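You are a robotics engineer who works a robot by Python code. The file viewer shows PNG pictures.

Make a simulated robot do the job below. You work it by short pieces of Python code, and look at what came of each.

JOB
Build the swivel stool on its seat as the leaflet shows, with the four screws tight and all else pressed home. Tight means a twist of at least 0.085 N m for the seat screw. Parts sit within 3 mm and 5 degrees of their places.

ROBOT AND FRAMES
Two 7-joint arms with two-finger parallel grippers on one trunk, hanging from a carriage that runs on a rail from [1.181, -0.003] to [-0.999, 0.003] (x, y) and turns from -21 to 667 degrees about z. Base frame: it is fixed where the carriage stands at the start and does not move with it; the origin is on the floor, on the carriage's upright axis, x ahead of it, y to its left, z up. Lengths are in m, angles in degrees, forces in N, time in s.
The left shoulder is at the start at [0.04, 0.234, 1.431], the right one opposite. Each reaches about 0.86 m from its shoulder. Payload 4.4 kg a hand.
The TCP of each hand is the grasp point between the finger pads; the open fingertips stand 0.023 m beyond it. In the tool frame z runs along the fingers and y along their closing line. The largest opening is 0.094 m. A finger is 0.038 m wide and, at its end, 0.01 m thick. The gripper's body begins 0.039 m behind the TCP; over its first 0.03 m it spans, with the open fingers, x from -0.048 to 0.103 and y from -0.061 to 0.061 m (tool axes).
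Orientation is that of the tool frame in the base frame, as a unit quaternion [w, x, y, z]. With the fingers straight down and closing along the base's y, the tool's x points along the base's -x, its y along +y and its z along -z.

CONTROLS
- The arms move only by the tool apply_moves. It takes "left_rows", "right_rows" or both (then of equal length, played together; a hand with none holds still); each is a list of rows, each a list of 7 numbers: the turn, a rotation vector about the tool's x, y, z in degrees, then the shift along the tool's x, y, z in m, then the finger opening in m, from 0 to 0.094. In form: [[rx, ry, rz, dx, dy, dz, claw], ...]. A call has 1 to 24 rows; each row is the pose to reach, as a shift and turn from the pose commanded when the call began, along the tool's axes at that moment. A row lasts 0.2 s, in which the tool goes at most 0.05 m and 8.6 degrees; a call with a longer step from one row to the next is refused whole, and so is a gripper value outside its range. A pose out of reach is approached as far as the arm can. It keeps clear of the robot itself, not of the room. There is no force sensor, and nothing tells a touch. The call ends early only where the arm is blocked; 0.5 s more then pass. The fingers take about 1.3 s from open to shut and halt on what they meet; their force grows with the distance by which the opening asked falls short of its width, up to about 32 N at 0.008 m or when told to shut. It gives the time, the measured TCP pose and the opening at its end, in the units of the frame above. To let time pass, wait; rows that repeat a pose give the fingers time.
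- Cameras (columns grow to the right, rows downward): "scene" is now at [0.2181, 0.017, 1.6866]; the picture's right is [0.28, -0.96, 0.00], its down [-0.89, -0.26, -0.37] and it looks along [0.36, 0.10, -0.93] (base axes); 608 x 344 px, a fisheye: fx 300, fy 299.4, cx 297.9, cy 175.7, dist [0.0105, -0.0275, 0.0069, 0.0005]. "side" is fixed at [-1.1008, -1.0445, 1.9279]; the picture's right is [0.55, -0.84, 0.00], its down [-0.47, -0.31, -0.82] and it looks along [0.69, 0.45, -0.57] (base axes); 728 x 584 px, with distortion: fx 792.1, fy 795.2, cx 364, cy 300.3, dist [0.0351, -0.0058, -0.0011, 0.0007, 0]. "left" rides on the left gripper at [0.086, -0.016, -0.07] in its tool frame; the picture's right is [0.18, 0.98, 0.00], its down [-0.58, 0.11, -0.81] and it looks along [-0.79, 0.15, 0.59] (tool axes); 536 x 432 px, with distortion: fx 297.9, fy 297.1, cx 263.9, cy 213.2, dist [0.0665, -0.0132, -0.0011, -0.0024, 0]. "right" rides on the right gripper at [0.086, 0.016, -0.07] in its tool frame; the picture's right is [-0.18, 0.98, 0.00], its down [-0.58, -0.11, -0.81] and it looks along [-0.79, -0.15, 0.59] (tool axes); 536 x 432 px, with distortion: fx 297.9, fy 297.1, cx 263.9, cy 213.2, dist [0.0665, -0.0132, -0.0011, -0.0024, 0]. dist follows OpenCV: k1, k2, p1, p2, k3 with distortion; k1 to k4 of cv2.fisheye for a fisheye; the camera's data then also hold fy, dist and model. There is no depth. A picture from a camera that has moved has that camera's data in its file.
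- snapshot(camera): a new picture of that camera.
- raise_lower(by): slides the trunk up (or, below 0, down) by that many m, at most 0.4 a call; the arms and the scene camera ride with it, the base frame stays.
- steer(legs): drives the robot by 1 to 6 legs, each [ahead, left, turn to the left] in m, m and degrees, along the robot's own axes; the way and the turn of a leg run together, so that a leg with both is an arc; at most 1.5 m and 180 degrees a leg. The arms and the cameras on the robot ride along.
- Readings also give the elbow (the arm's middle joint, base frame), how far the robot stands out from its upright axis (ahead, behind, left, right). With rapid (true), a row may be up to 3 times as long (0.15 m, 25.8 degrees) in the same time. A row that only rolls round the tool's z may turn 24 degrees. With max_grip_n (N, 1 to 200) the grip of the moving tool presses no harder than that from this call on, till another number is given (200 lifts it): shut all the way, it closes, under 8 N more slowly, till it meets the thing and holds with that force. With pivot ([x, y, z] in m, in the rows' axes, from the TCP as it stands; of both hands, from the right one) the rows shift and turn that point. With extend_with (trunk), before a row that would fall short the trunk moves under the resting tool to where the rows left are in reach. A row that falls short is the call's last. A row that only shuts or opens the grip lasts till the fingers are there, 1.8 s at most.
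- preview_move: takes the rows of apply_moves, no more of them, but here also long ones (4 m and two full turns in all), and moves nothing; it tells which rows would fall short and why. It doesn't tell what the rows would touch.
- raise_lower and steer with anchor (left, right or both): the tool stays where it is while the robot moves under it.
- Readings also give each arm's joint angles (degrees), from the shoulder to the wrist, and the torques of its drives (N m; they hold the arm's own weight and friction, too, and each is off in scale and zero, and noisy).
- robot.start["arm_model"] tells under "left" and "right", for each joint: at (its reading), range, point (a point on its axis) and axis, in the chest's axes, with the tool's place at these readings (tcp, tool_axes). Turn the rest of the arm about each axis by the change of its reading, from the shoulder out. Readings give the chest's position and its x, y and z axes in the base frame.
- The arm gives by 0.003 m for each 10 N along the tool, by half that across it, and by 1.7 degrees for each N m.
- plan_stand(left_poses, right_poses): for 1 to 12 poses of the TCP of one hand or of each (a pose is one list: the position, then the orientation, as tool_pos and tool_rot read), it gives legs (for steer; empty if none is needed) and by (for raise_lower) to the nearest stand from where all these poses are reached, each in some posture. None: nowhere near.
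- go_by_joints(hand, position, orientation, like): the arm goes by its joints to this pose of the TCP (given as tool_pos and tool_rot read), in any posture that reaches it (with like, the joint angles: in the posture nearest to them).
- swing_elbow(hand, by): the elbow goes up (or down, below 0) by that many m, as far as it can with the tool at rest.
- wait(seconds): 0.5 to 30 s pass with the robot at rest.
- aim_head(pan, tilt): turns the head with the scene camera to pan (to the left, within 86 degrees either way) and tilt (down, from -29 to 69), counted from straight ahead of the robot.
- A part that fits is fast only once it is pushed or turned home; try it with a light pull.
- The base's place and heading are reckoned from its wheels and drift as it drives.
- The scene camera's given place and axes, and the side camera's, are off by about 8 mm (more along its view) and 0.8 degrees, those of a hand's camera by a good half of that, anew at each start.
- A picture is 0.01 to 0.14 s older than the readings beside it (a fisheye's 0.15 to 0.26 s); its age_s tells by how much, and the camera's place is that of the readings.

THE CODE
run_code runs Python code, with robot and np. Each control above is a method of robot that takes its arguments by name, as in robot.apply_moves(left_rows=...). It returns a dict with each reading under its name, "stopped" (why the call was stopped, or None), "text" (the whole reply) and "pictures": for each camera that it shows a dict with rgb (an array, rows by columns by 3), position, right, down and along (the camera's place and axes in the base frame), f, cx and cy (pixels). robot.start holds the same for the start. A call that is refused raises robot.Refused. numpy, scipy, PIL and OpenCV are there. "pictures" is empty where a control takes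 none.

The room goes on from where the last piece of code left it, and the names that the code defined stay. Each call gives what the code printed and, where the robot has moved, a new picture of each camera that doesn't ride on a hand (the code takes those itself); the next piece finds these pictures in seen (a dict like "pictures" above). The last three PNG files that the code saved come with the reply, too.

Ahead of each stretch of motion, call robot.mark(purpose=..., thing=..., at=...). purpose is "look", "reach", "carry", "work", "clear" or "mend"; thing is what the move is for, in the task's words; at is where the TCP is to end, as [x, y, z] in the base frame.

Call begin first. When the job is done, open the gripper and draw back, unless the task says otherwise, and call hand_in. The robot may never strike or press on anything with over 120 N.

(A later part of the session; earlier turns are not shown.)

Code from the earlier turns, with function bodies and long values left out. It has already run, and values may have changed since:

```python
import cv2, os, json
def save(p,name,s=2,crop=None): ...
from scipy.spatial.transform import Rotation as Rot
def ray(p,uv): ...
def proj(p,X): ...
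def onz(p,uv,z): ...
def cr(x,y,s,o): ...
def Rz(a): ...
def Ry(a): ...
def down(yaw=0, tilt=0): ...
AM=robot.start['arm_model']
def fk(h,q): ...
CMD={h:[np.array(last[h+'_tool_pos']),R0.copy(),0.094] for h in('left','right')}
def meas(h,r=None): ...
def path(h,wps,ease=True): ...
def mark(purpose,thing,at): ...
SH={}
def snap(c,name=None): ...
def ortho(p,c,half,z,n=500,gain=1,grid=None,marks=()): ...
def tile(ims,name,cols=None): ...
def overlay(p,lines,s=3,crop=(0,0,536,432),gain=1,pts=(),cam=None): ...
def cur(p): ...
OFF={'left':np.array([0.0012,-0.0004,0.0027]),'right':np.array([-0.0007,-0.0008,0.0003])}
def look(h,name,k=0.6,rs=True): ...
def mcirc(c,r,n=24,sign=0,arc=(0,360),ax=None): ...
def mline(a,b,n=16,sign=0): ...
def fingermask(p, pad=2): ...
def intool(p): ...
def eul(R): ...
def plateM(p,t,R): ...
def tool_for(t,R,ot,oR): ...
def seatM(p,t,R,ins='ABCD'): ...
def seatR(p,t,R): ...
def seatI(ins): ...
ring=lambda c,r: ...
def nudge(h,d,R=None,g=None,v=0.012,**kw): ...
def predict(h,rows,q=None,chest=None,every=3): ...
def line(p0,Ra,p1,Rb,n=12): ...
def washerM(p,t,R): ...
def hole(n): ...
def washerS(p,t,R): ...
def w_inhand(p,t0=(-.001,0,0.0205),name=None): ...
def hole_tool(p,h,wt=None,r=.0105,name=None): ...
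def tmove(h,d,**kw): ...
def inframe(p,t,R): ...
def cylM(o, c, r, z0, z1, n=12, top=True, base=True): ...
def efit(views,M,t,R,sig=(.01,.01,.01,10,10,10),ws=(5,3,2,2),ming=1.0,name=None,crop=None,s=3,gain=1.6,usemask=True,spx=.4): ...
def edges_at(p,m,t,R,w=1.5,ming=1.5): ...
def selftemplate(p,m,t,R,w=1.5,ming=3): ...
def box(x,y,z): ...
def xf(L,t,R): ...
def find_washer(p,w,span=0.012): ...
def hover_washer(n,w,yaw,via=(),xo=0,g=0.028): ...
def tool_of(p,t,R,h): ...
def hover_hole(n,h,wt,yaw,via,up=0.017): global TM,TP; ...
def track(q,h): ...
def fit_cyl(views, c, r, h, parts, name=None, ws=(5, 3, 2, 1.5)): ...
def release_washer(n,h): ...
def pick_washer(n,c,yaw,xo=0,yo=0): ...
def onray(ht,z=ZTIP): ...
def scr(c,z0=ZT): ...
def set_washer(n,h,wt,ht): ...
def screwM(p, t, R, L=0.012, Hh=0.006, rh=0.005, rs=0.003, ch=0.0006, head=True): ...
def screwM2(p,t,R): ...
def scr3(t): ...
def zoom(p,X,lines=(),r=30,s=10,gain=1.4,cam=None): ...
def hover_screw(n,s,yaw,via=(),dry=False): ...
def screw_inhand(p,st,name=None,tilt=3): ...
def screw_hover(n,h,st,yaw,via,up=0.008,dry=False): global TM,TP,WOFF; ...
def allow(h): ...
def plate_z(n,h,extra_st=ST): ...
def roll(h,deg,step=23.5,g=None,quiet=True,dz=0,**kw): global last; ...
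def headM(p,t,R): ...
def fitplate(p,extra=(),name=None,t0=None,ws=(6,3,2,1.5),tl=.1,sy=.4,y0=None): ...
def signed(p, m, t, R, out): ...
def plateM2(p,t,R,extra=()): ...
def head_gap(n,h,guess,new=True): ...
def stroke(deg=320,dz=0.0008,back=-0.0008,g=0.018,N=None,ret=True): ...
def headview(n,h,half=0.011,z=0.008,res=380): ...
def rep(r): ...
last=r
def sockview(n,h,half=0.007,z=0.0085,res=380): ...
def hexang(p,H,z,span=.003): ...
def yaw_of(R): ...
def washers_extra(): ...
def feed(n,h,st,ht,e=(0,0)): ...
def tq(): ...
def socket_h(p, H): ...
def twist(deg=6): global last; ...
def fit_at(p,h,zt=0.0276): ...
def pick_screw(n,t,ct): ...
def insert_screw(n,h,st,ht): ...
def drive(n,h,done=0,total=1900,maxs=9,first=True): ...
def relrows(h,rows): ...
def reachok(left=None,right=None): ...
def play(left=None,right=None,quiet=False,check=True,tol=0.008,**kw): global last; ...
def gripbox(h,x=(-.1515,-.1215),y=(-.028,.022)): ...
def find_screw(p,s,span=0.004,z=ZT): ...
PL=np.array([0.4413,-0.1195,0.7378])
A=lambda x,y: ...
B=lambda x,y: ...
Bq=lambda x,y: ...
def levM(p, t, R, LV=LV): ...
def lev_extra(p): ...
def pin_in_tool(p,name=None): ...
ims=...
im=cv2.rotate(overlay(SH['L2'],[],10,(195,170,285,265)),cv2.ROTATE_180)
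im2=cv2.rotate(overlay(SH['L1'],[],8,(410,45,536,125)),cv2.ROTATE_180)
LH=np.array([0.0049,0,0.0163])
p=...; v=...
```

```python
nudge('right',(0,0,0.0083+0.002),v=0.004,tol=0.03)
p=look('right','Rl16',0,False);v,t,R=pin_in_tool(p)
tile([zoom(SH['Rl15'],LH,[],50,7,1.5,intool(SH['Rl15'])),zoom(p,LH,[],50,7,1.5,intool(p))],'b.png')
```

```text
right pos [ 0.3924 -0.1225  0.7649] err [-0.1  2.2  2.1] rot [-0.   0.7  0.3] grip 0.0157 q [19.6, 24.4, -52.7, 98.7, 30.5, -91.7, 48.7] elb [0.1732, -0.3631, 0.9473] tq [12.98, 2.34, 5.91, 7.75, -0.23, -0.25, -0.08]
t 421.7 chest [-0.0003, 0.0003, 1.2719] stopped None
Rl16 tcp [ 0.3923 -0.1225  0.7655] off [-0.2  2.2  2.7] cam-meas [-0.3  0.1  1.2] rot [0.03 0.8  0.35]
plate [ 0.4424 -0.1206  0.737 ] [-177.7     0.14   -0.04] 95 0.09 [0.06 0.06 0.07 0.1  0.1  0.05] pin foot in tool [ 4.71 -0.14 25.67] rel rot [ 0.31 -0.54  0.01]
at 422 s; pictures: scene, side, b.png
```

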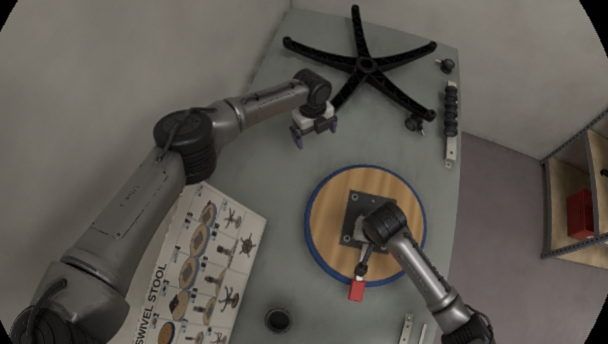

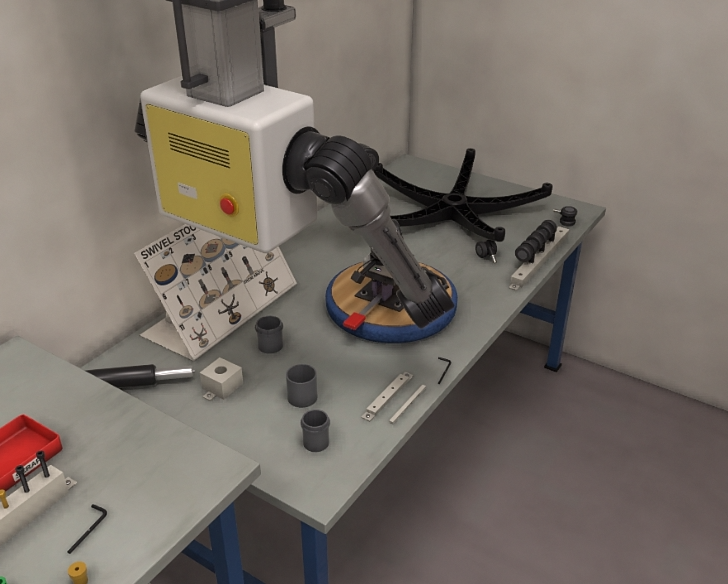

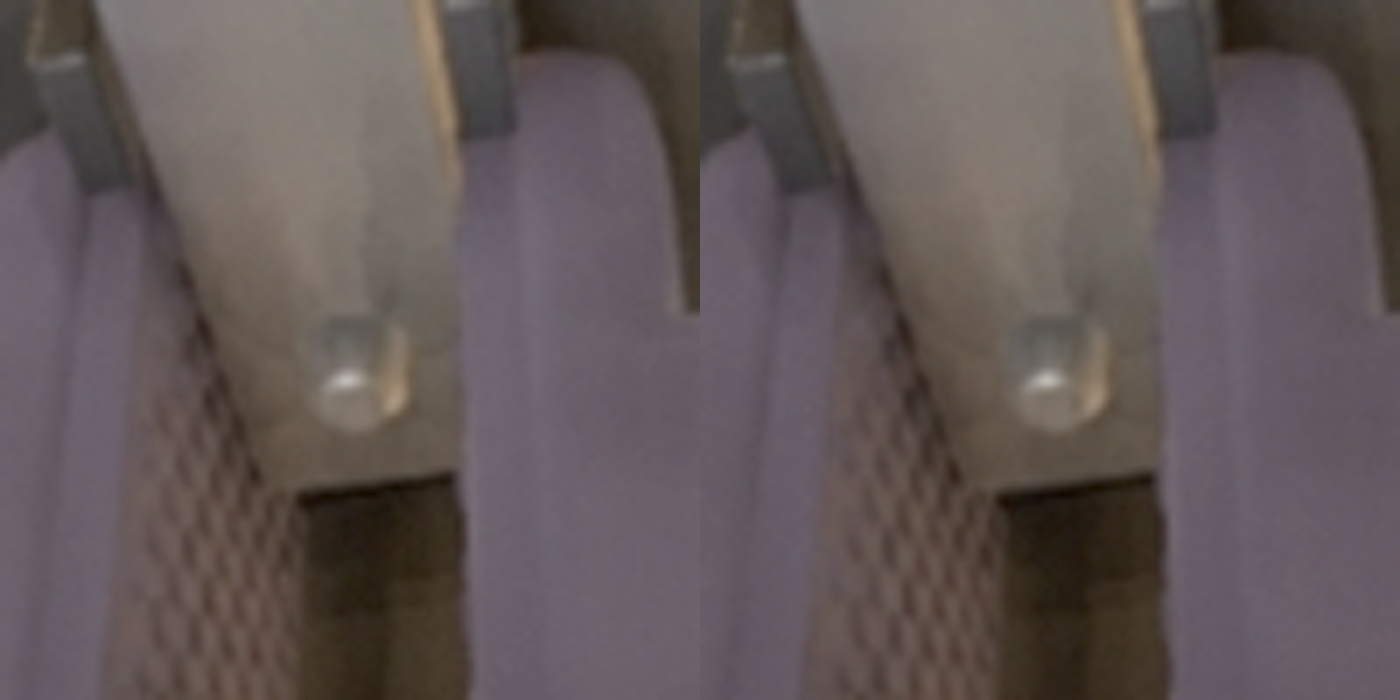

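```python
a_,B_,pts=fk('left',np.zeros(7));print(pts,a_,B_)
a_,B_,pts=fk('left',np.array(last['left_joint angles']));print(pts+last['chest position'])
print({k:v for k,v in last.items() if k not in('pictures','text') and not k.startswith('left_') and not k.startswith('right_')})
print(AM['left']['range'])
save(SH['Sl'],'a.png',8,(70,340,250,410))
for n,p in SH.items():
    if 'tcp' in p:
        c=cur(p);X=np.array([[-0.146,0.181,.705],[-0.235,0.312,.705]]);u=proj(c,X);ok=((X-c['position'])@c['along']>0)&(u[:,0]>0)&(u[:,0]<536)&(u[:,1]>0)&(u[:,1]<280)
        if ok.any(): print(n,np.round(u),ok,end=' | ')
```

```text
[[ 0.04    0.1614  0.    ]
 [ 0.04    0.2343  0.    ]
 [ 0.04    0.2343 -0.1124]
 [ 0.0713  0.2344 -0.3745]
 [ 0.0401  0.2343 -0.4786]
 [ 0.0401  0.2343 -0.7   ]
 [ 0.0401  0.2343 -0.755 ]] [ 0.0401  0.2344 -0.862 ] [[-1.     -0.     -0.0001]
 [-0.      1.     -0.    ]
 [ 0.0001 -0.     -1.    ]]
[[0.0397 0.1617 1.2719]
 [0.0397 0.2346 1.2719]
 [0.1397 0.2509 1.2233]
 [0.3775 0.2578 1.1089]
 [0.472  0.2276 1.0644]
 [0.6411 0.1077 0.9867]
 [0.6344 0.1013 0.9325]]
{'stopped': None, 't': 421.7, "right joints allow a turn about the tool's z of": [160.0, -270.0], 'trunk travel left (down, up)': [-0.409, 0.361], 'robot x, y, heading': [0.0007, -0.0008, 0.0], 'stands out': [0.704, 0.094, 0.328, 0.445], 'chest position': [-0.0003, 0.0003, 1.2719], 'chest axes': [[1.0, 0.0002, 0.0], [-0.0002, 1.0, 0.0004], [0.0, -0.0004, 1.0]], 'head pan, tilt': [16.3, 68.2]}
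[[-66.0, 170.0], [-23.0, 147.0], [-147.0, 147.0], [2.0, 144.0], [-164.0, 164.0], [-115.0, 115.0], [-172.0, 172.0]]
L2 [[529. 101.]
 [899.  49.]] [ True False] | Rs4z [[402. 276.]
 [509. 302.]] [ True False] | Rs4k2 [[-422.  233.]
 [ 226.  210.]] [False  True] |
at 422 s; pictures: a.png
```

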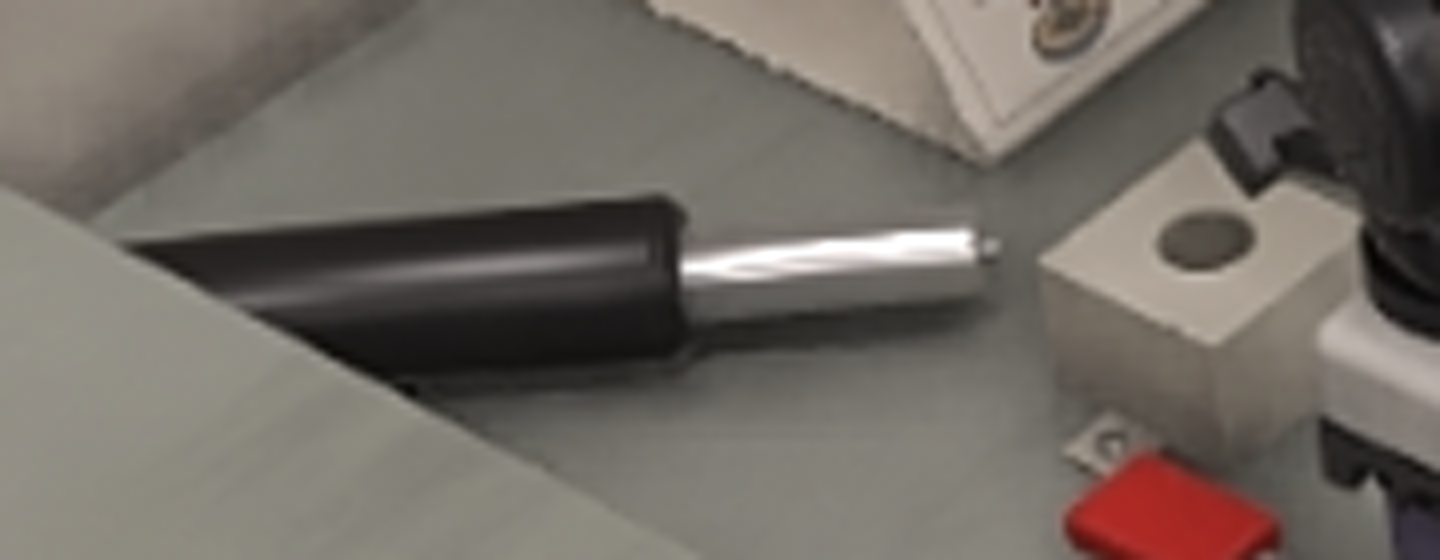

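```python
s=cur(SH['Sl']);S_=lambda x,y:cr(x,y,8,(70,340))
tipc=onz(s,S_(975,262),.705);jun=onz(s,S_(682,278),.705);far=onz(s,S_(330,305),.705)
print('tip',tipc,'junction',jun,'far',far,'nub',onz(s,S_(997,247),.705))
for x,y1,y2 in ((650,197,358),(420,215,378),(900,232,303)):
    r1,r2=ray(s,S_(x,y1)),ray(s,S_(x,y2));c=onz(s,S_(x,(y1+y2)/2),.705);print('dia',np.linalg.norm(r1-r2)*np.linalg.norm(c-s['position']),c)
print('bench back edge',onz(s,S_(90,218),.68),onz(s,S_(420,10),.68),'leaflet corner',onz(s,S_(987,165),.68),onz(s,S_(648,10),.68))
print('neighbour edge',[onz(s,S_(*u),.86) for u in ((0,183),(700,558))])
save(SH['Sl'],'a.png',2.1,(0,0,728,584))
tile([overlay(SH['Rs4z'],[],5,(340,220,536,330),1.6),cv2.rotate(overlay(SH['L2'],[],7,(440,40,536,170)),cv2.ROTATE_180)[:550,:600]],'b.png')
```

```text
tip [-0.0919  0.1139  0.705 ] junction [-0.1457  0.1815  0.705 ] far [-0.2122  0.2592  0.705 ] nub [-0.083   0.1134  0.705 ]
dia 0.047801099274792015 [-0.1508  0.1896  0.705 ]
dia 0.0481664368470369 [-0.1947  0.24    0.705 ]
dia 0.02113993536577174 [-0.1062  0.1308  0.705 ]
bench back edge [-0.2063  0.3791  0.68  ] [-0.0772  0.375   0.68  ] leaflet corner [-0.0347  0.1676  0.68  ] [-0.0367  0.3141  0.68  ]
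neighbour edge [array([-0.3377,  0.205 ,  0.86  ]), array([-0.34  , -0.0564,  0.86  ])]
at 422 s; pictures: a.png, b.png
```

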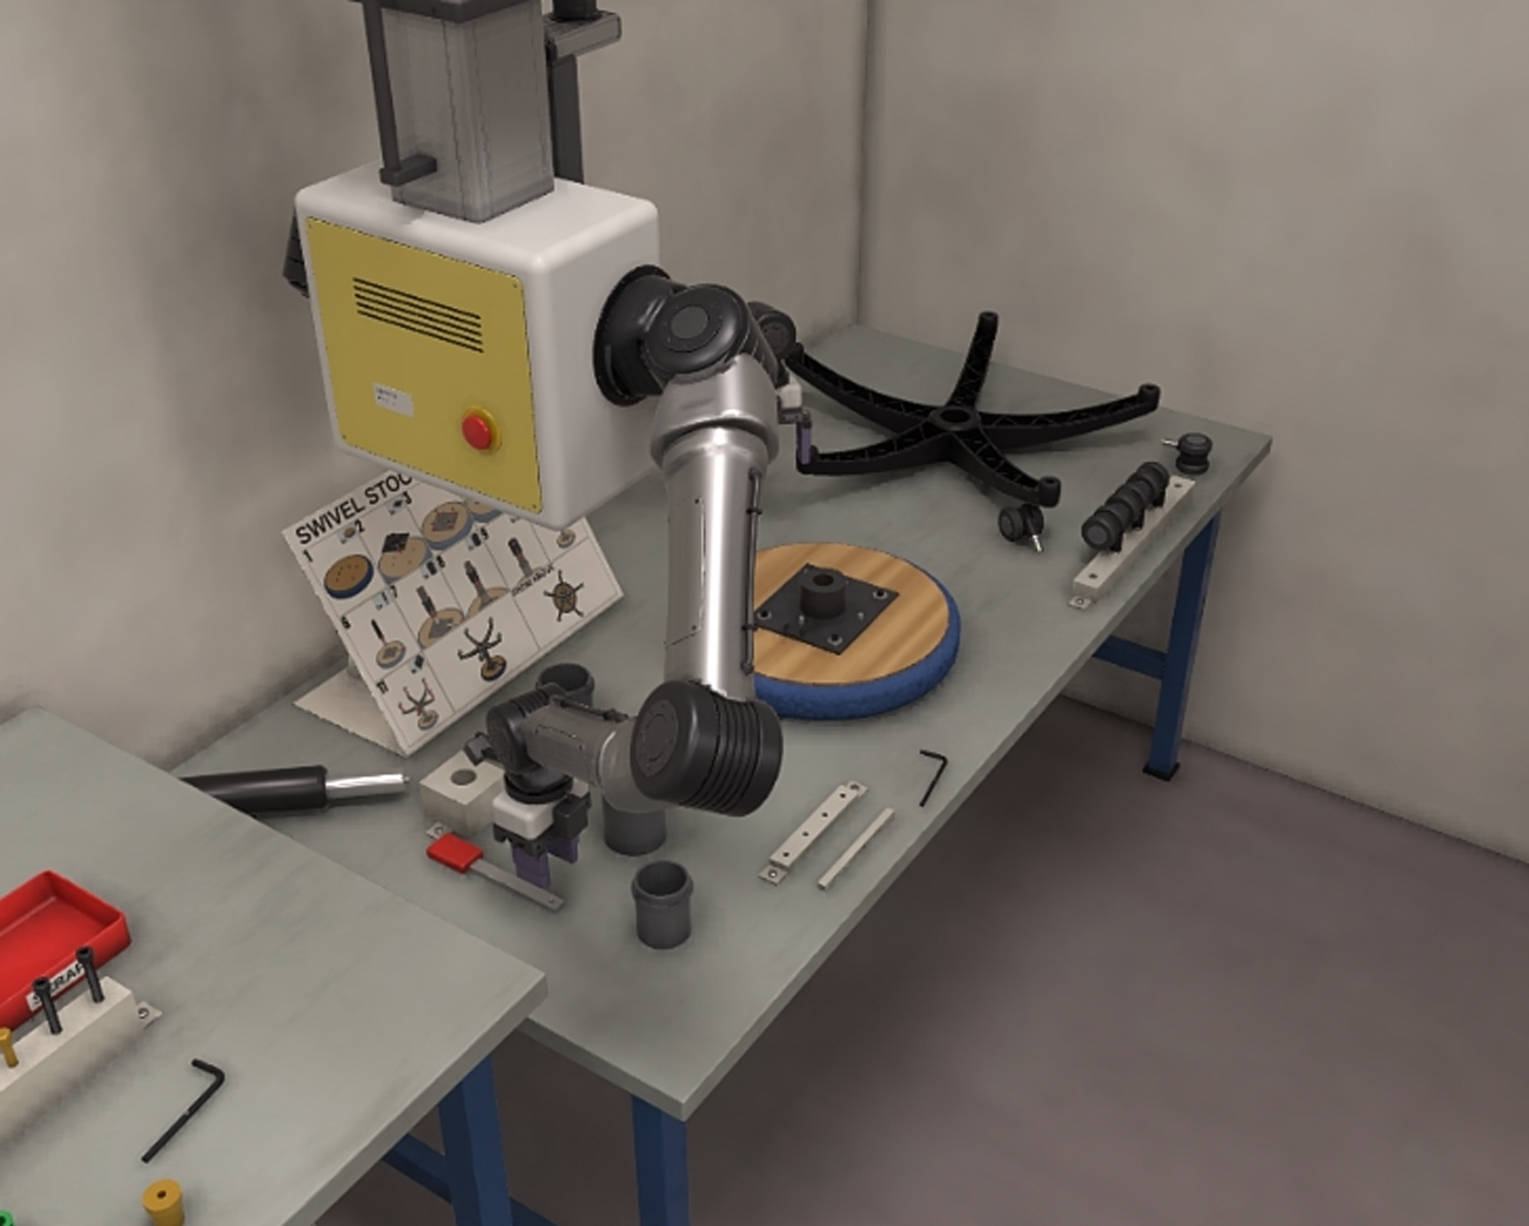

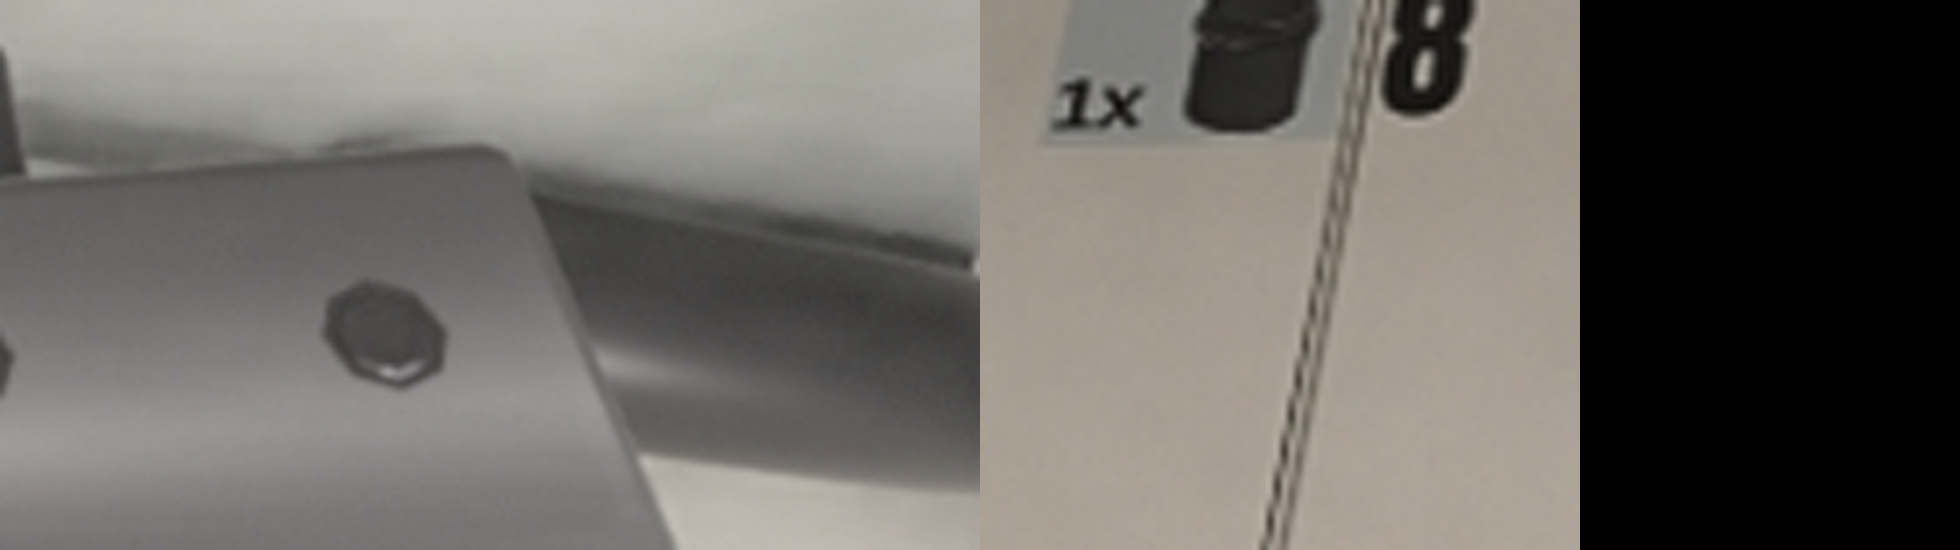

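```python
def onplane(p,uv,n,d):
    r=ray(p,uv);o=p['position'];n=np.array(n,float);return o+r*(d-n@o)/(n@r)
T_=lambda x,y:cr(x,y,2.1,(0,0))
for u in ((557,528),(540,262),(297,195),(335,450)): print(onplane(s,T_(*u),(1,0,0),-.094))
for u in ((657,205),(660,450)): print(onplane(s,T_(*u),(0,1,0),-.15))
sc=snap('scene','C1');c=cur(sc)
tile([ortho(sc,(0.98,-0.03),0.42,0.74,760,1.5,0.1),ortho(SH['Sl'],(0.98,-0.03),0.42,0.74,760,1.5,0.1)],'a.png')
save(SH['Sl'],'b.png',6,(360,135,620,300))
```

```text
[-0.094  -0.1529  1.1326]
[-0.094  -0.1579  1.3916]
[-0.094   0.1286  1.3901]
[-0.094   0.1342  1.1276]
[ 0.0801 -0.15    1.3857]
[ 0.0706 -0.15    1.1394]
at 422 s; pictures: a.png, b.png
```

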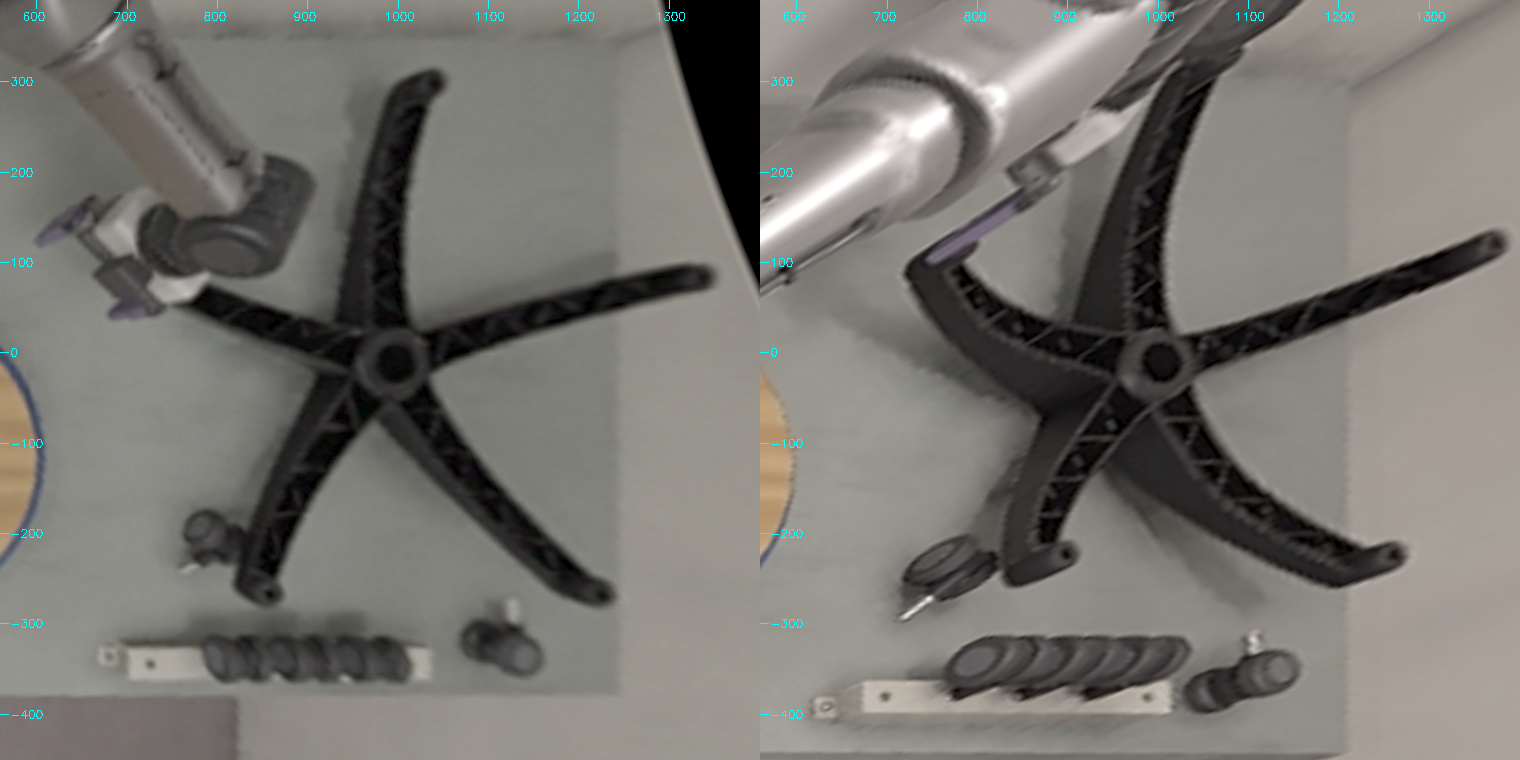

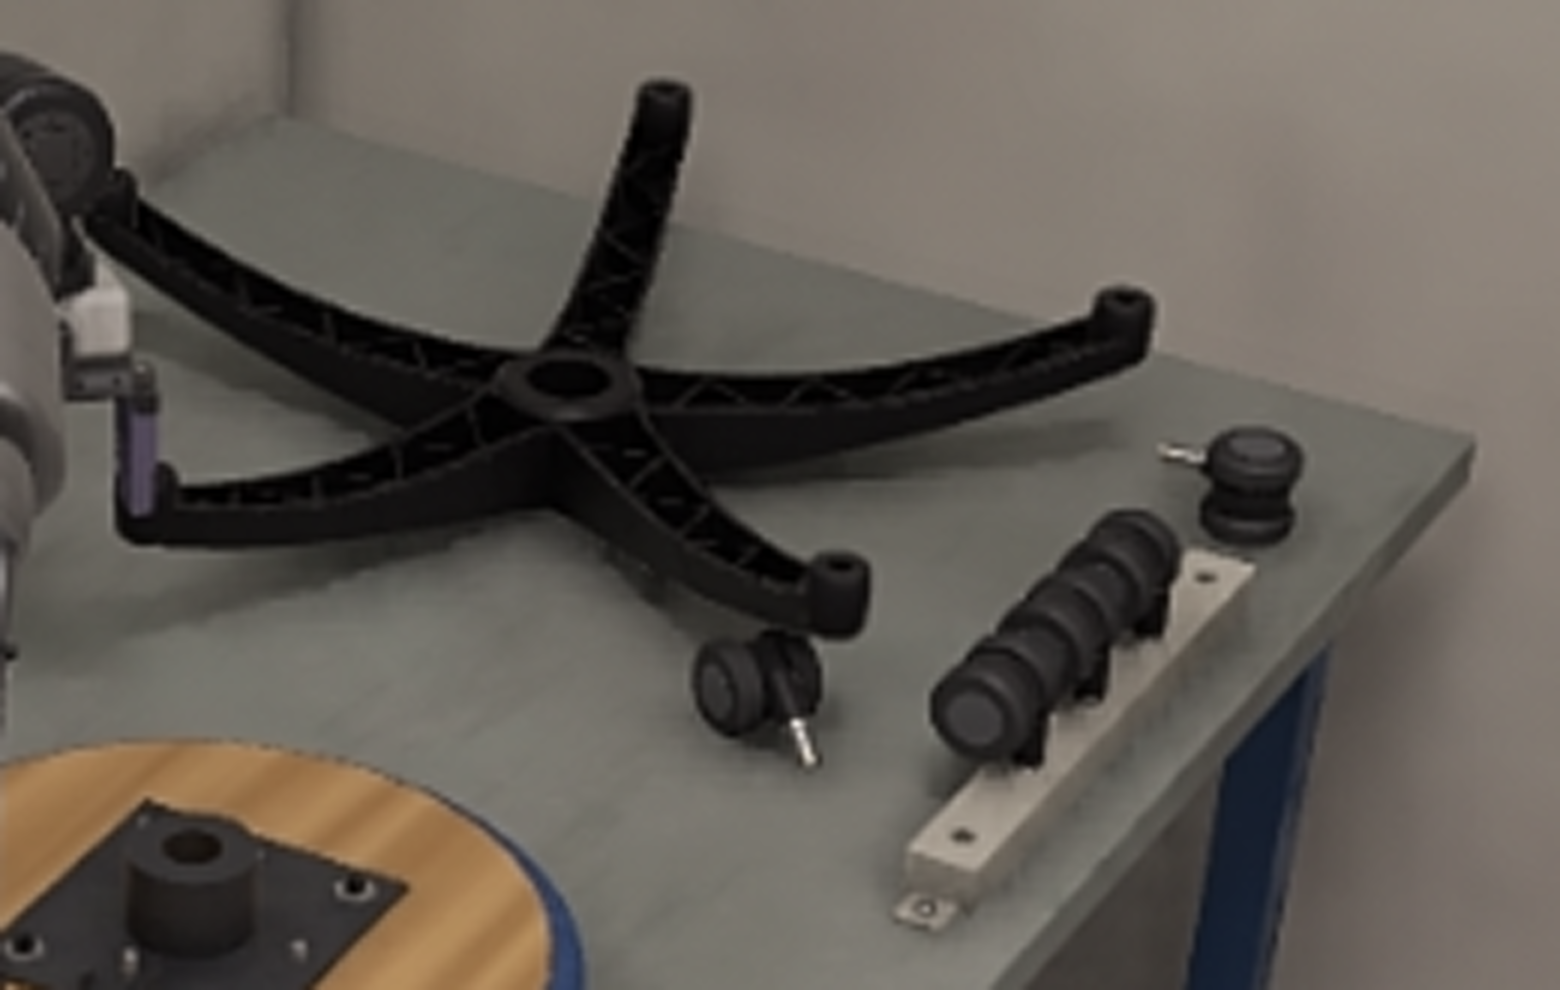

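```python
def sd_box(P,lo,hi):
    lo=np.array(lo,float);hi=np.array(hi,float);d=np.maximum(lo-P,P-hi);return np.linalg.norm(np.maximum(d,0),axis=1)+np.minimum(d.max(1),0)
def sd_cyl(P,c,r,z0,z1):
    d=np.c_[np.linalg.norm(P[:,:2]-c[:2],axis=1)-r,np.maximum(z0-P[:,2],P[:,2]-z1)];return np.linalg.norm(np.maximum(d,0),axis=1)+np.minimum(d.max(1),0)
def sd_cap(P,a,b,r):
    a=np.array(a,float);b=np.array(b,float);t=np.clip((P-a)@(b-a)/((b-a)@(b-a)),0,1);return np.linalg.norm(P-a-t[:,None]*(b-a),axis=1)-r
def sd_leaf(P):
    n=np.array([0,-.25,.142]);n/=np.linalg.norm(n);return np.maximum(sd_box(P,(-.04,.165,.68),(.4,.37,.935)),(P-[0,.165,.68])@n)
def star_sd(c,z,a0,up=0.0):
    def f(P):
        d=sd_cyl(P,np.array(c),.042,z-.06,z)
        for k in range(5):
            u=np.array([np.cos(np.radians(a0+72*k)),np.sin(np.radians(a0+72*k)),0]);o=np.array([c[0],c[1],z])
            d=np.minimum(d,sd_cap(P,o+[0,0,-.028],o+.16*u+[0,0,-.012],.03));d=np.minimum(d,sd_cap(P,o+.16*u+[0,0,-.008],o+.295*u+[0,0,.04],.022));d=np.minimum(d,sd_cyl(P,o+.295*u,.018,z+.02,z+.068))
        return d
    return f
ENV={'bench':lambda P:sd_box(P,(-.275,-.412,.64),(1.325,.38,.68)),'wall':lambda P:.375-P[:,1],'endwall':lambda P:1.36-P[:,0],'nb':lambda P:sd_box(P,(-1.5,-.32,0),(-.335,.4,.865)),'nbitems':lambda P:sd_box(P,(-1.5,-.25,0),(-.42,.4,.94)),
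 'shelf':lambda P:P[:,1]+.7,'leaflet':sd_leaf,'block':lambda P:sd_box(P,(-.107,0,.68),(-.027,.08,.732)),
 'C':lambda P:sd_cyl(P,np.array([-.0975,-.2596]),.032,.68,.754),'A':lambda P:sd_cyl(P,np.array([.119,.0445]),.0355,.68,.754),'B':lambda P:sd_cyl(P,np.array([.0045,-.145]),.0355,.68,.754),
 'seat':lambda P:sd_cyl(P,PL,.178,.68,.7355),'plate':lambda P:sd_cyl(P,PL,.106,.73,.748),'boss':lambda P:sd_cyl(P,PL,.03,.73,.778),'lever':lambda P:sd_box(P,(.21,-.146,.735),(.40,-.108,.755)),
 'rack':lambda P:sd_box(P,(.0,-.375,.68),(.33,-.29,.70)),'star':star_sd((.995,-.013),.742,12),'crack':lambda P:sd_box(P,(.70,-.40,.68),(1.09,-.30,.77))}
def boxpts(lo,hi,st=.012):
    g=np.stack(np.meshgrid(*[np.linspace(a,b,max(int(np.ceil((b-a)/st))+1,2)) for a,b in zip(lo,hi)]),-1).reshape(-1,3)
    return g[((np.abs(g-lo)<1e-9)|(np.abs(g-hi)<1e-9)).any(1)]
def hand_parts(h,g):
    s=1 if h=='right' else -1;w=max(.047,g/2+.016)
    return {'finger':(np.concatenate([boxpts((-.019,g/2,-.039),(.019,g/2+.0135,.0237)),boxpts((-.019,-g/2-.0135,-.039),(.019,-g/2,.0237))]),0),
      'body':(np.concatenate([boxpts((-.028,-w,-.06),(.028,w,-.039)),boxpts((-.032,-.047,-.105),(.032,.047,-.06))]),0),'conn':(boxpts((-.048,-.025,-.1),(-.026,.025,-.046)),0),
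      'cam':(np.concatenate([boxpts((.066,s*.016-.026,-.11),(.106,s*.016+.026,-.052)),boxpts((.03,-.015,-.125),(.08,.03*s+.001,-.1))]),0)}
HP={}
def body_sets(h,q,chest,g,held=None,head=0):
    a,B,pts=fk(h,q);Z=Rz(head);a=Z@a+chest;B=Z@B;pts=pts@Z.T+chest;key=(h,round(g,3))
    if key not in HP: HP[key]=hand_parts(h,g)
    S={k:(v@B.T+a,r) for k,(v,r) in HP[key].items()}
    S['wrist']=(np.array([a-B[:,2]*.125,a-B[:,2]*.162]),np.array([.042,.057]))
    S['fore']=(np.linspace(pts[4],pts[5],7),.046);S['elbow']=(pts[3:4],.07);S['upper']=(np.linspace(pts[2],pts[3],7),.055)
    if held is not None: S['held']=(held[:,:3]@B.T+a,held[:,3])
    return S,pts
def clearance(h,rows,q=None,chest=None,held=None,skip=(),lim=0.03,other=None,every=0,head=0,g=None):
    chest=np.array(last['chest position']) if chest is None else np.array(chest,float);Z=Rz(head)
    rr=[(Z.T@(p-chest)+chest,Z.T@R) for p,R,*_ in rows];o=predict(h,rr,q,chest,every);best={};short=0
    for k,((q,_),row) in enumerate(zip(o,rows)):
        S,pts=body_sets(h,q,chest,row[2] if g is None else g,held,head);short=max(short,np.linalg.norm(fk(h,q)[0]+chest-rr[k][0]))
        E=dict(ENV)
        if other is not None:
            oo=other[min(k,len(other)-1)];OP=np.concatenate([v[0] for v in oo.values()]);OR=np.concatenate([np.broadcast_to(v[1],len(v[0])) for v in oo.values()])
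            E['other arm']=lambda P:(np.linalg.norm(P[:,None]-OP[None],axis=2)-OR).min(1)
        for part,(P,r) in S.items():
            for en,f in list(E.items())+([('trunk',lambda P:sd_box((P-chest)@Z,(-.094,-.155,-.145),(.11,.155,.13)))] if part not in('upper',) else [])+([('own arm',lambda P:np.minimum(sd_cap(P,pts[1],pts[3],.06),sd_cap(P,pts[3],pts[5],.05)))] if part=='held' else []):
                if en in skip or (part,en) in skip: continue
                d=float((f(P)-r).min())
                if d<best.get((part,en),(9,))[0]: best[(part,en)]=(d,k)
    Q=np.array([x[0] for x in o]);lo,hi=np.array(AM[h]['range']).T
    print(h,len(rows),'rows; end q',np.round(Q[-1]),'elb',np.round(pts[3],2),'short %.3f'%short,'margin',np.round(np.minimum(Q-lo,hi-Q).min(0)),'max step',np.round(np.abs(np.diff(Q,axis=0)).max()) if len(Q)>1 else 0)
    print('   close:',[(a,b,round(d*1e3),k) for (a,b),(d,k) in sorted(best.items(),key=lambda x:x[1][0]) if d<lim])
    return Q
def vpath(h,start,wps):
    sv=list(CMD[h]);CMD[h]=list(start)
    try: return path(h,wps)
    finally: CMD[h]=sv
def swing_family(h,p,R,q,chest,n=40,step=4):
    # postures at the same tool pose, walking along the null space both ways
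    out=[];lo,hi=np.array(AM[h]['range']).T;chest=np.array(chest)
    def F(q): a,B,_=fk(h,q);return np.r_[(a+chest-p)*3,Rot.from_matrix(B@R.T).as_rotvec()]
    for sg in(1,-1):
        x=np.array(q,float);prev=None;L=[]
        for k in range(n):
            for it in range(4):
                f=F(x);J=np.array([(F(x+1e-3*e)-f)/1e-3 for e in np.eye(7)]).T;x=x-np.linalg.pinv(J)@f
            if (x<lo).any() or (x>hi).any() or np.linalg.norm(F(x))>.003: break
            L.append(x.copy());nv=np.linalg.svd(J)[2][-1];nv=nv*np.sign(nv[2])*sg if prev is None else nv*np.sign(nv@prev);prev=nv;x=x+nv*step
        out=L[::-1]+out if sg==-1 else L[1:]
    return out
ch=np.array([0,0,1.412]);pL,RLft=meas('left');pL=pL+[0,0,.14]
fam=swing_family('left',pL,RLft,last['left_joint angles'],ch,40,12)
for x in fam: print(np.round(x),np.round(fk('left',x)[2][3]+ch,3))
```

```text
[  80.    0. -143.   41.  141.  -53. -112.] [0.404 0.218 1.322]
[  78.    2. -136.   41.  133.  -55. -110.] [0.403 0.227 1.314]
[  76.    4. -128.   41.  124.  -57. -108.] [0.4   0.236 1.305]
[  74.    5. -121.   41.  116.  -60. -106.] [0.397 0.243 1.295]
[  72.    7. -113.   41.  108.  -63. -105.] [0.393 0.248 1.284]
[  69.    7. -105.   41.  100.  -66. -104.] [0.389 0.253 1.273]
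[  67.    8.  -97.   41.   92.  -69. -103.] [0.383 0.255 1.261]
[  64.    8.  -88.   41.   84.  -72. -104.] [0.378 0.256 1.249]
[  61.    8.  -80.   41.   77.  -75. -104.] [0.372 0.254 1.237]
[  59.    7.  -72.   41.   69.  -78. -105.] [0.366 0.251 1.226]
[  56.    6.  -63.   41.   62.  -81. -106.] [0.36  0.246 1.215]
[  54.    5.  -55.   41.   54.  -83. -108.] [0.354 0.239 1.205]
[  52.    3.  -47.   41.   46.  -86. -110.] [0.348 0.231 1.196]
[  50.    1.  -39.   41.   38.  -88. -112.] [0.342 0.221 1.189]
[  48.   -1.  -31.   41.   31.  -89. -115.] [0.337 0.21  1.183]
[  47.   -4.  -23.   41.   23.  -91. -118.] [0.332 0.198 1.179]
[  46.   -6.  -15.   41.   15.  -92. -121.] [0.329 0.185 1.176]
[  46.   -9.   -7.   41.    7.  -92. -124.] [0.326 0.172 1.176]
[  45.  -12.    1.   41.   -1.  -93. -127.] [0.323 0.159 1.177]
[  46.  -14.    9.   41.   -9.  -92. -130.] [0.322 0.146 1.18 ]
[  46.  -17.   17.   41.  -17.  -92. -133.] [0.321 0.133 1.185]
[  47.  -20.   25.   41.  -25.  -91. -136.] [0.322 0.121 1.191]
[  49.  -22.   33.   41.  -32.  -89. -139.] [0.323 0.111 1.198]
at 422 s; pictures: none, as the robot has not moved
```

```python
gdir=np.array([np.cos(np.radians(130.6)),np.sin(np.radians(130.6)),0]);G=jun+0.08*gdir
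heldG=np.array([[x,0,0,.025] for x in np.linspace(-.09,.06,8)]+[[x,0,0,.013] for x in np.linspace(.08,.165,6)])
for q3 in (-88,-39,-15):
    q0=min(fam,key=lambda x:abs(x[2]-q3));print('--- start',np.round(q0))
    rows=vpath('left',(pL,RLft,.094),[((0.25,0.10,0.99),down(-180),None),((-0.05,0.15,0.95),down(-215),.08),(G+[0,0,.16],down(130.6),.08),(G+[0,0,.0],None,None)])
    Q=clearance('left',rows,q0,ch,skip=('bench',),every=5,lim=.05)
    for az in (-50,-90):
        r2=vpath('left',rows[-1],[(G+[0,0,.08],None,.05),((-0.12,0.12,0.90),down(140),None),((0.15,0.0,0.96),down((130.6+360+az)/2+10,30),None),((PL[0],PL[1],0.98),down(az,90),None),((PL[0],PL[1],0.91),None,None)])
        Q2=clearance('left',r2,Q[-1],ch,held=heldG,skip=('bench',('held','boss'),('held','plate'),('held','seat')),lim=.04)
```

```text
--- start [  64.    8.  -88.   41.   84.  -72. -104.]
4 [ 62.  29. -98.  98.  67. -72. -84.] elb [0.34 0.39 1.25] short 0.0
9 [  55.   33. -113.  132.   40.  -83.  -75.] elb [0.3  0.41 1.21] short 0.0
14 [  36.   26. -139.  139.    7.  -95.  -75.] elb [0.23 0.38 1.12] short 0.0
19 [  11.   34. -147.  115.  -21.  -86.  -88.] elb [0.08 0.43 1.09] short 0.0
24 [   3.   23. -143.   75.  -19.  -59.  -79.] elb [0.04 0.37 1.06] short 0.0
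left 25 rows; end q [   3.   23. -143.   75.  -19.  -59.  -79.] elb [0.04 0.37 1.06] short 0.000 margin [69. 34.  0.  4. 81. 18. 72.] max step 16.0
   close: [('elbow', 'wall', -124, 19), ('upper', 'wall', -109, 19), ('fore', 'wall', -44, 20), ('fore', 'leaflet', -12, 24), ('finger', 'leaflet', 44, 17)]
left 34 rows; end q [ 24.   7. -77.  64.  58.  28. -27.] elb [0.2  0.25 1.07] short 0.000 margin [70. 30.  3. 15. 99. 22. 82.] max step 10.0
   close: [('elbow', 'wall', -96, 2), ('upper', 'wall', -81, 2), ('fore', 'wall', -26, 2), ('fore', 'leaflet', -7, 0), ('held', 'block', 24, 0), ('held', 'lever', 28, 33), ('cam', 'boss', 34, 33), ('held', 'wall', 39, 0)]
left 30 rows; end q [  21.   -5.  -35.   45.  113.  -62. -118.] elb [0.2  0.18 1.07] short 0.000 margin [70. 18.  3. 16. 51. 22. 54.] max step 12.0
   close: [('elbow', 'wall', -96, 2), ('upper', 'wall', -81, 2), ('fore', 'wall', -26, 2), ('fore', 'leaflet', -7, 0), ('held', 'block', 24, 0), ('held', 'lever', 28, 29), ('cam', 'boss', 34, 29), ('held', 'wall', 39, 0)]
--- start [  50.    1.  -39.   41.   38.  -88. -112.]
4 [  26.   19.  -47.   98.   37. -103. -108.] elb [0.22 0.33 1.1 ] short 0.0
9 [  11.   32.  -65.  132.   24. -105. -110.] elb [0.11 0.41 1.09] short 0.0
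14 [  -5.   43.  -92.  139.   -7.  -95. -118.] elb [0.01 0.47 1.12] short 0.0
19 [ -15.   50. -109.  115.  -31.  -73. -114.] elb [-0.04  0.5   1.16] short 0.0
24 [ -14.   34. -107.   75.  -31.  -50. -103.] elb [-0.05  0.42  1.1 ] short 0.0
left 25 rows; end q [ -14.   34. -107.   75.  -31.  -50. -103.] elb [-0.05  0.42  1.1 ] short 0.000 margin [ 50.  26.  37.   4. 126.   9.  53.] max step 16.0
   close: [('elbow', 'wall', -196, 19), ('upper', 'wall', -181, 19), ('fore', 'wall', -94, 20), ('finger', 'leaflet', 44, 17), ('fore', 'leaflet', 44, 24)]
left 34 rows; end q [  -1.  -22.   -6.   64.   96.  -41. -127.] elb [0.06 0.09 1.06] short 0.000 margin [52.  1. 39. 15. 68. 18. 45.] max step 12.0
   close: [('elbow', 'wall', -161, 2), ('upper', 'wall', -146, 2), ('fore', 'wall', -74, 2), ('held', 'block', 24, 0), ('held', 'lever', 28, 33), ('cam', 'boss', 34, 33), ('elbow', 'leaflet', 35, 23), ('held', 'wall', 39, 0)]
left 30 rows; end q [  17.  -15.   -7.   45.   83.  -75. -116.] elb [0.17 0.13 1.08] short 0.000 margin [52.  8. 39. 16. 81. 10. 55.] max step 12.0
   close: [('elbow', 'wall', -161, 3), ('upper', 'wall', -146, 3), ('fore', 'wall', -74, 2), ('held', 'block', 24, 0), ('held', 'lever', 28, 29), ('elbow', 'leaflet', 32, 19), ('cam', 'boss', 34, 29), ('held', 'wall', 39, 0)]
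--- start [  46.   -6.  -15.   41.   15.  -92. -121.]
4 [  15.    4.  -26.   98.   15. -112. -128.] elb [0.17 0.25 1.06] short 0.0
9 [  -8.   20.  -43.  132.    9. -112. -134.] elb [0.01 0.34 1.05] short 0.0
14 [ -30.   40.  -66.  139.  -13.  -92. -138.] elb [-0.1   0.45  1.14] short 0.0
19 [ -40.   51.  -77.  115.  -34.  -63. -130.] elb [-0.12  0.5   1.21] short 0.0
24 [ -31.   35.  -76.   75.  -37.  -41. -122.] elb [-0.12  0.42  1.13] short 0.0
left 25 rows; end q [ -31.   35.  -76.   75.  -37.  -41. -122.] elb [-0.12  0.42  1.13] short 0.000 margin [ 26.  17.  69.   4. 127.   0.  34.] max step 16.0
   close: [('elbow', 'wall', -199, 19), ('upper', 'wall', -184, 19), ('fore', 'wall', -97, 20), ('elbow', 'leaflet', 38, 7), ('finger', 'leaflet', 44, 17)]
left 34 rows; end q [  -1.  -23.   -3.   64.   94.  -42. -127.] elb [0.06 0.09 1.07] short 0.000 margin [30.  0. 70. 15. 70.  7. 36.] max step 11.0
   close: [('elbow', 'wall', -164, 2), ('upper', 'wall', -149, 2), ('fore', 'wall', -76, 2), ('held', 'block', 24, 0), ('held', 'lever', 28, 33), ('cam', 'boss', 34, 33), ('held', 'wall', 39, 0)]
left 30 rows; end q [  17.  -21.    8.   45.   70.  -81. -118.] elb [0.17 0.11 1.08] short 0.000 margin [30.  0. 70. 16. 94.  0. 36.] max step 12.0
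   close: [('elbow', 'wall', -164, 2), ('upper', 'wall', -149, 2), ('fore', 'wall', -76, 2), ('held', 'block', 24, 0), ('held', 'lever', 28, 29), ('cam', 'boss', 34, 29), ('held', 'wall', 39, 0)]
at 422 s; pictures: none, as the robot has not moved
```

```python
for X,Zs in ((-0.58,1.372),(-0.62,1.35)):
  ch=np.array([X,0,Zs]);dd=ch-[0,0,1.272];pL,RLft=meas('left');pL=pL+dd
  for q3 in (-88,-47,-15):
    q0=min(fam,key=lambda x:abs(x[2]-q3));print('--- start',X,np.round(q0))
    rows=vpath('left',(pL,RLft,.094),[((-0.15,0.19,0.88),down(-205),None),(G+[0,0,.13],down(130.6),.08),(G+[0,0,.0],None,None)])
    Q=clearance('left',rows,q0,ch,skip=('bench',),lim=.05)
    for az in (-50,-80):
        E=np.array([PL[0]+X+0.0,PL[1],1.0])
        r2=vpath('left',rows[-1],[(G+[0,0,.08],None,.05),((-0.16,0.15,0.88),down(145),None),((-0.13,0.02,0.96),down((130.6+360+az)/2+10,30),None),(E,down(az,90),None)])
        Q2=clearance('left',r2,Q[-1],ch,held=heldG,skip=('bench',('held','boss'),('held','plate'),('held','seat')),lim=.04)
```

```text
--- start -0.58 [  64.    8.  -88.   41.   84.  -72. -104.]
left 17 rows; end q [  47.   31. -115.   70.   57.  -38. -165.] elb [-0.3   0.4   1.13] short 0.000 margin [106.  33.  32.  42.  80.  44.   7.] max step 9.0
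   close: [('elbow', 'wall', -160, 12), ('upper', 'wall', -145, 12), ('fore', 'wall', -76, 12), ('finger', 'leaflet', 40, 7)]
left 31 rows; end q [  7.   4. -46.  93.  46.  -6. -38.] elb [-0.47  0.24  1.  ] short 0.000 margin [73. 27. 32. 47. 74. 45.  9.] max step 9.0
   close: [('elbow', 'wall', -139, 2), ('upper', 'wall', -124, 2), ('fore', 'wall', -60, 2), ('elbow', 'nbitems', -8, 30), ('fore', 'nbitems', 1, 30), ('upper', 'nbitems', 7, 30), ('held', 'block', 24, 0), ('held', 'wall', 39, 0)]
left 28 rows; end q [ 23.  12. -56.  84. 119. -28. -93.] elb [-0.38  0.29  1.04] short 0.000 margin [89. 35. 32. 47. 45. 41.  9.] max step 9.0
   close: [('elbow', 'wall', -139, 2), ('upper', 'wall', -124, 2), ('fore', 'wall', -60, 2), ('held', 'block', 24, 0), ('elbow', 'nbitems', 36, 27), ('held', 'wall', 39, 0)]
--- start -0.58 [  52.    3.  -47.   41.   46.  -86. -110.]
left 17 rows; end q [  39.   33.  -99.   70.   52.  -45. -172.] elb [-0.33  0.41  1.11] short 0.000 margin [ 96.  27.  48.  42. 112.  25.   0.] max step 10.0
   close: [('elbow', 'wall', -165, 12), ('upper', 'wall', -150, 12), ('fore', 'wall', -79, 12), ('finger', 'leaflet', 40, 7)]
left 31 rows; end q [  5.   2. -43.  93.  56.  -8. -50.] elb [-0.48  0.23  1.  ] short 0.000 margin [71. 25. 48. 47. 84. 34.  1.] max step 9.0
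   close: [('elbow', 'wall', -149, 2), ('upper', 'wall', -134, 2), ('fore', 'wall', -67, 2), ('elbow', 'nbitems', -9, 30), ('fore', 'nbitems', -3, 30), ('upper', 'nbitems', 6, 30), ('held', 'block', 24, 0), ('held', 'wall', 39, 0)]
left 28 rows; end q [ 16.   7. -44.  84. 104. -37. -87.] elb [-0.41  0.26  1.02] short 0.000 margin [82. 30. 48. 47. 60. 30.  1.] max step 9.0
   close: [('elbow', 'wall', -149, 2), ('upper', 'wall', -134, 2), ('fore', 'wall', -68, 2), ('elbow', 'nbitems', 10, 27), ('held', 'block', 24, 0), ('upper', 'nbitems', 25, 27), ('held', 'wall', 39, 0)]
--- start -0.58 [  46.   -6.  -15.   41.   15.  -92. -121.]
left 17 rows; end q [  39.   33.  -99.   70.   52.  -45. -172.] elb [-0.33  0.41  1.11] short 0.000 margin [ 80.  17.  48.  42. 112.  14.   0.] max step 16.0
   close: [('elbow', 'wall', -165, 12), ('upper', 'wall', -150, 12), ('fore', 'wall', -79, 12), ('elbow', 'nbitems', 23, 8), ('upper', 'nbitems', 38, 8), ('finger', 'leaflet', 40, 7)]
left 31 rows; end q [  5.   2. -43.  93.  56.  -8. -50.] elb [-0.48  0.23  1.  ] short 0.000 margin [71. 25. 48. 47. 84. 34.  1.] max step 9.0
   close: [('elbow', 'wall', -149, 2), ('upper', 'wall', -134, 2), ('fore', 'wall', -67, 2), ('elbow', 'nbitems', -9, 30), ('fore', 'nbitems', -3, 30), ('upper', 'nbitems', 6, 30), ('held', 'block', 24, 0), ('held', 'wall', 39, 0)]
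left 28 rows; end q [ 16.   7. -44.  84. 104. -37. -87.] elb [-0.41  0.26  1.02] short 0.000 margin [82. 30. 48. 47. 60. 30.  1.] max step 9.0
   close: [('elbow', 'wall', -149, 2), ('upper', 'wall', -134, 2), ('fore', 'wall', -68, 2), ('elbow', 'nbitems', 10, 27), ('held', 'block', 24, 0), ('upper', 'nbitems', 25, 27), ('held', 'wall', 39, 0)]
--- start -0.62 [  64.    8.  -88.   41.   84.  -72. -104.]
left 17 rows; end q [  50.   30. -112.   68.   63.  -41. -172.] elb [-0.33  0.4   1.12] short 0.000 margin [106.  33.  35.  42.  80.  43.   0.] max step 9.0
   close: [('elbow', 'wall', -156, 12), ('upper', 'wall', -141, 12), ('fore', 'wall', -74, 12), ('finger', 'leaflet', 46, 6)]
left 31 rows; end q [  6.   3. -44.  97.  38. -11. -32.] elb [-0.52  0.23  0.98] short 0.000 margin [72. 26. 35. 46. 69. 43.  2.] max step 10.0
   close: [('elbow', 'wall', -135, 2), ('upper', 'wall', -120, 2), ('fore', 'wall', -58, 2), ('elbow', 'nbitems', -31, 30), ('fore', 'nbitems', -21, 30), ('upper', 'nbitems', -16, 30), ('held', 'block', 24, 0), ('held', 'wall', 39, 0)]
left 28 rows; end q [ 26.  14. -59.  88. 118. -25. -89.] elb [-0.4   0.3   1.02] short 0.000 margin [92. 37. 35. 51. 46. 38.  2.] max step 9.0
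   close: [('elbow', 'wall', -135, 2), ('upper', 'wall', -120, 2), ('fore', 'wall', -58, 2), ('elbow', 'nbitems', 15, 27), ('held', 'block', 24, 0), ('upper', 'nbitems', 30, 27), ('held', 'wall', 39, 0)]
--- start -0.62 [  52.    3.  -47.   41.   46.  -86. -110.]
left 17 rows; end q [  50.   30. -112.   68.   63.  -41. -172.] elb [-0.33  0.4   1.12] short 0.000 margin [100.  27.  35.  42. 101.  25.   0.] max step 14.0
   close: [('elbow', 'wall', -162, 12), ('upper', 'wall', -147, 12), ('fore', 'wall', -78, 12), ('finger', 'leaflet', 46, 6)]
left 31 rows; end q [  6.   3. -44.  97.  38. -11. -32.] elb [-0.52  0.23  0.98] short 0.000 margin [72. 26. 35. 46. 69. 43.  2.] max step 10.0
   close: [('elbow', 'wall', -135, 2), ('upper', 'wall', -120, 2), ('fore', 'wall', -58, 2), ('elbow', 'nbitems', -31, 30), ('fore', 'nbitems', -21, 30), ('upper', 'nbitems', -16, 30), ('held', 'block', 24, 0), ('held', 'wall', 39, 0)]
left 28 rows; end q [ 26.  14. -59.  88. 118. -25. -89.] elb [-0.4   0.3   1.02] short 0.000 margin [92. 37. 35. 51. 46. 38.  2.] max step 9.0
   close: [('elbow', 'wall', -135, 2), ('upper', 'wall', -120, 2), ('fore', 'wall', -58, 2), ('elbow', 'nbitems', 15, 27), ('held', 'block', 24, 0), ('upper', 'nbitems', 30, 27), ('held', 'wall', 39, 0)]
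--- start -0.62 [  46.   -6.  -15.   41.   15.  -92. -121.]
left 17 rows; end q [  50.   30. -112.   68.   63.  -41. -172.] elb [-0.33  0.4   1.12] short 0.000 margin [ 87.  17.  35.  42. 101.  14.   0.] max step 18.0
   close: [('elbow', 'wall', -162, 12), ('upper', 'wall', -147, 12), ('fore', 'wall', -78, 12), ('elbow', 'nbitems', 11, 8), ('upper', 'nbitems', 26, 8), ('finger', 'leaflet', 46, 6)]
left 31 rows; end q [  6.   3. -44.  97.  38. -11. -32.] elb [-0.52  0.23  0.98] short 0.000 margin [72. 26. 35. 46. 69. 43.  2.] max step 10.0
   close: [('elbow', 'wall', -135, 2), ('upper', 'wall', -120, 2), ('fore', 'wall', -58, 2), ('elbow', 'nbitems', -31, 30), ('fore', 'nbitems', -21, 30), ('upper', 'nbitems', -16, 30), ('held', 'block', 24, 0), ('held', 'wall', 39, 0)]
left 28 rows; end q [ 26.  14. -59.  88. 118. -25. -89.] elb [-0.4   0.3   1.02] short 0.000 margin [92. 37. 35. 51. 46. 38.  2.] max step 9.0
   close: [('elbow', 'wall', -135, 2), ('upper', 'wall', -120, 2), ('fore', 'wall', -58, 2), ('elbow', 'nbitems', 15, 27), ('held', 'block', 24, 0), ('upper', 'nbitems', 30, 27), ('held', 'wall', 39, 0)]
at 422 s; pictures: none, as the robot has not moved
```

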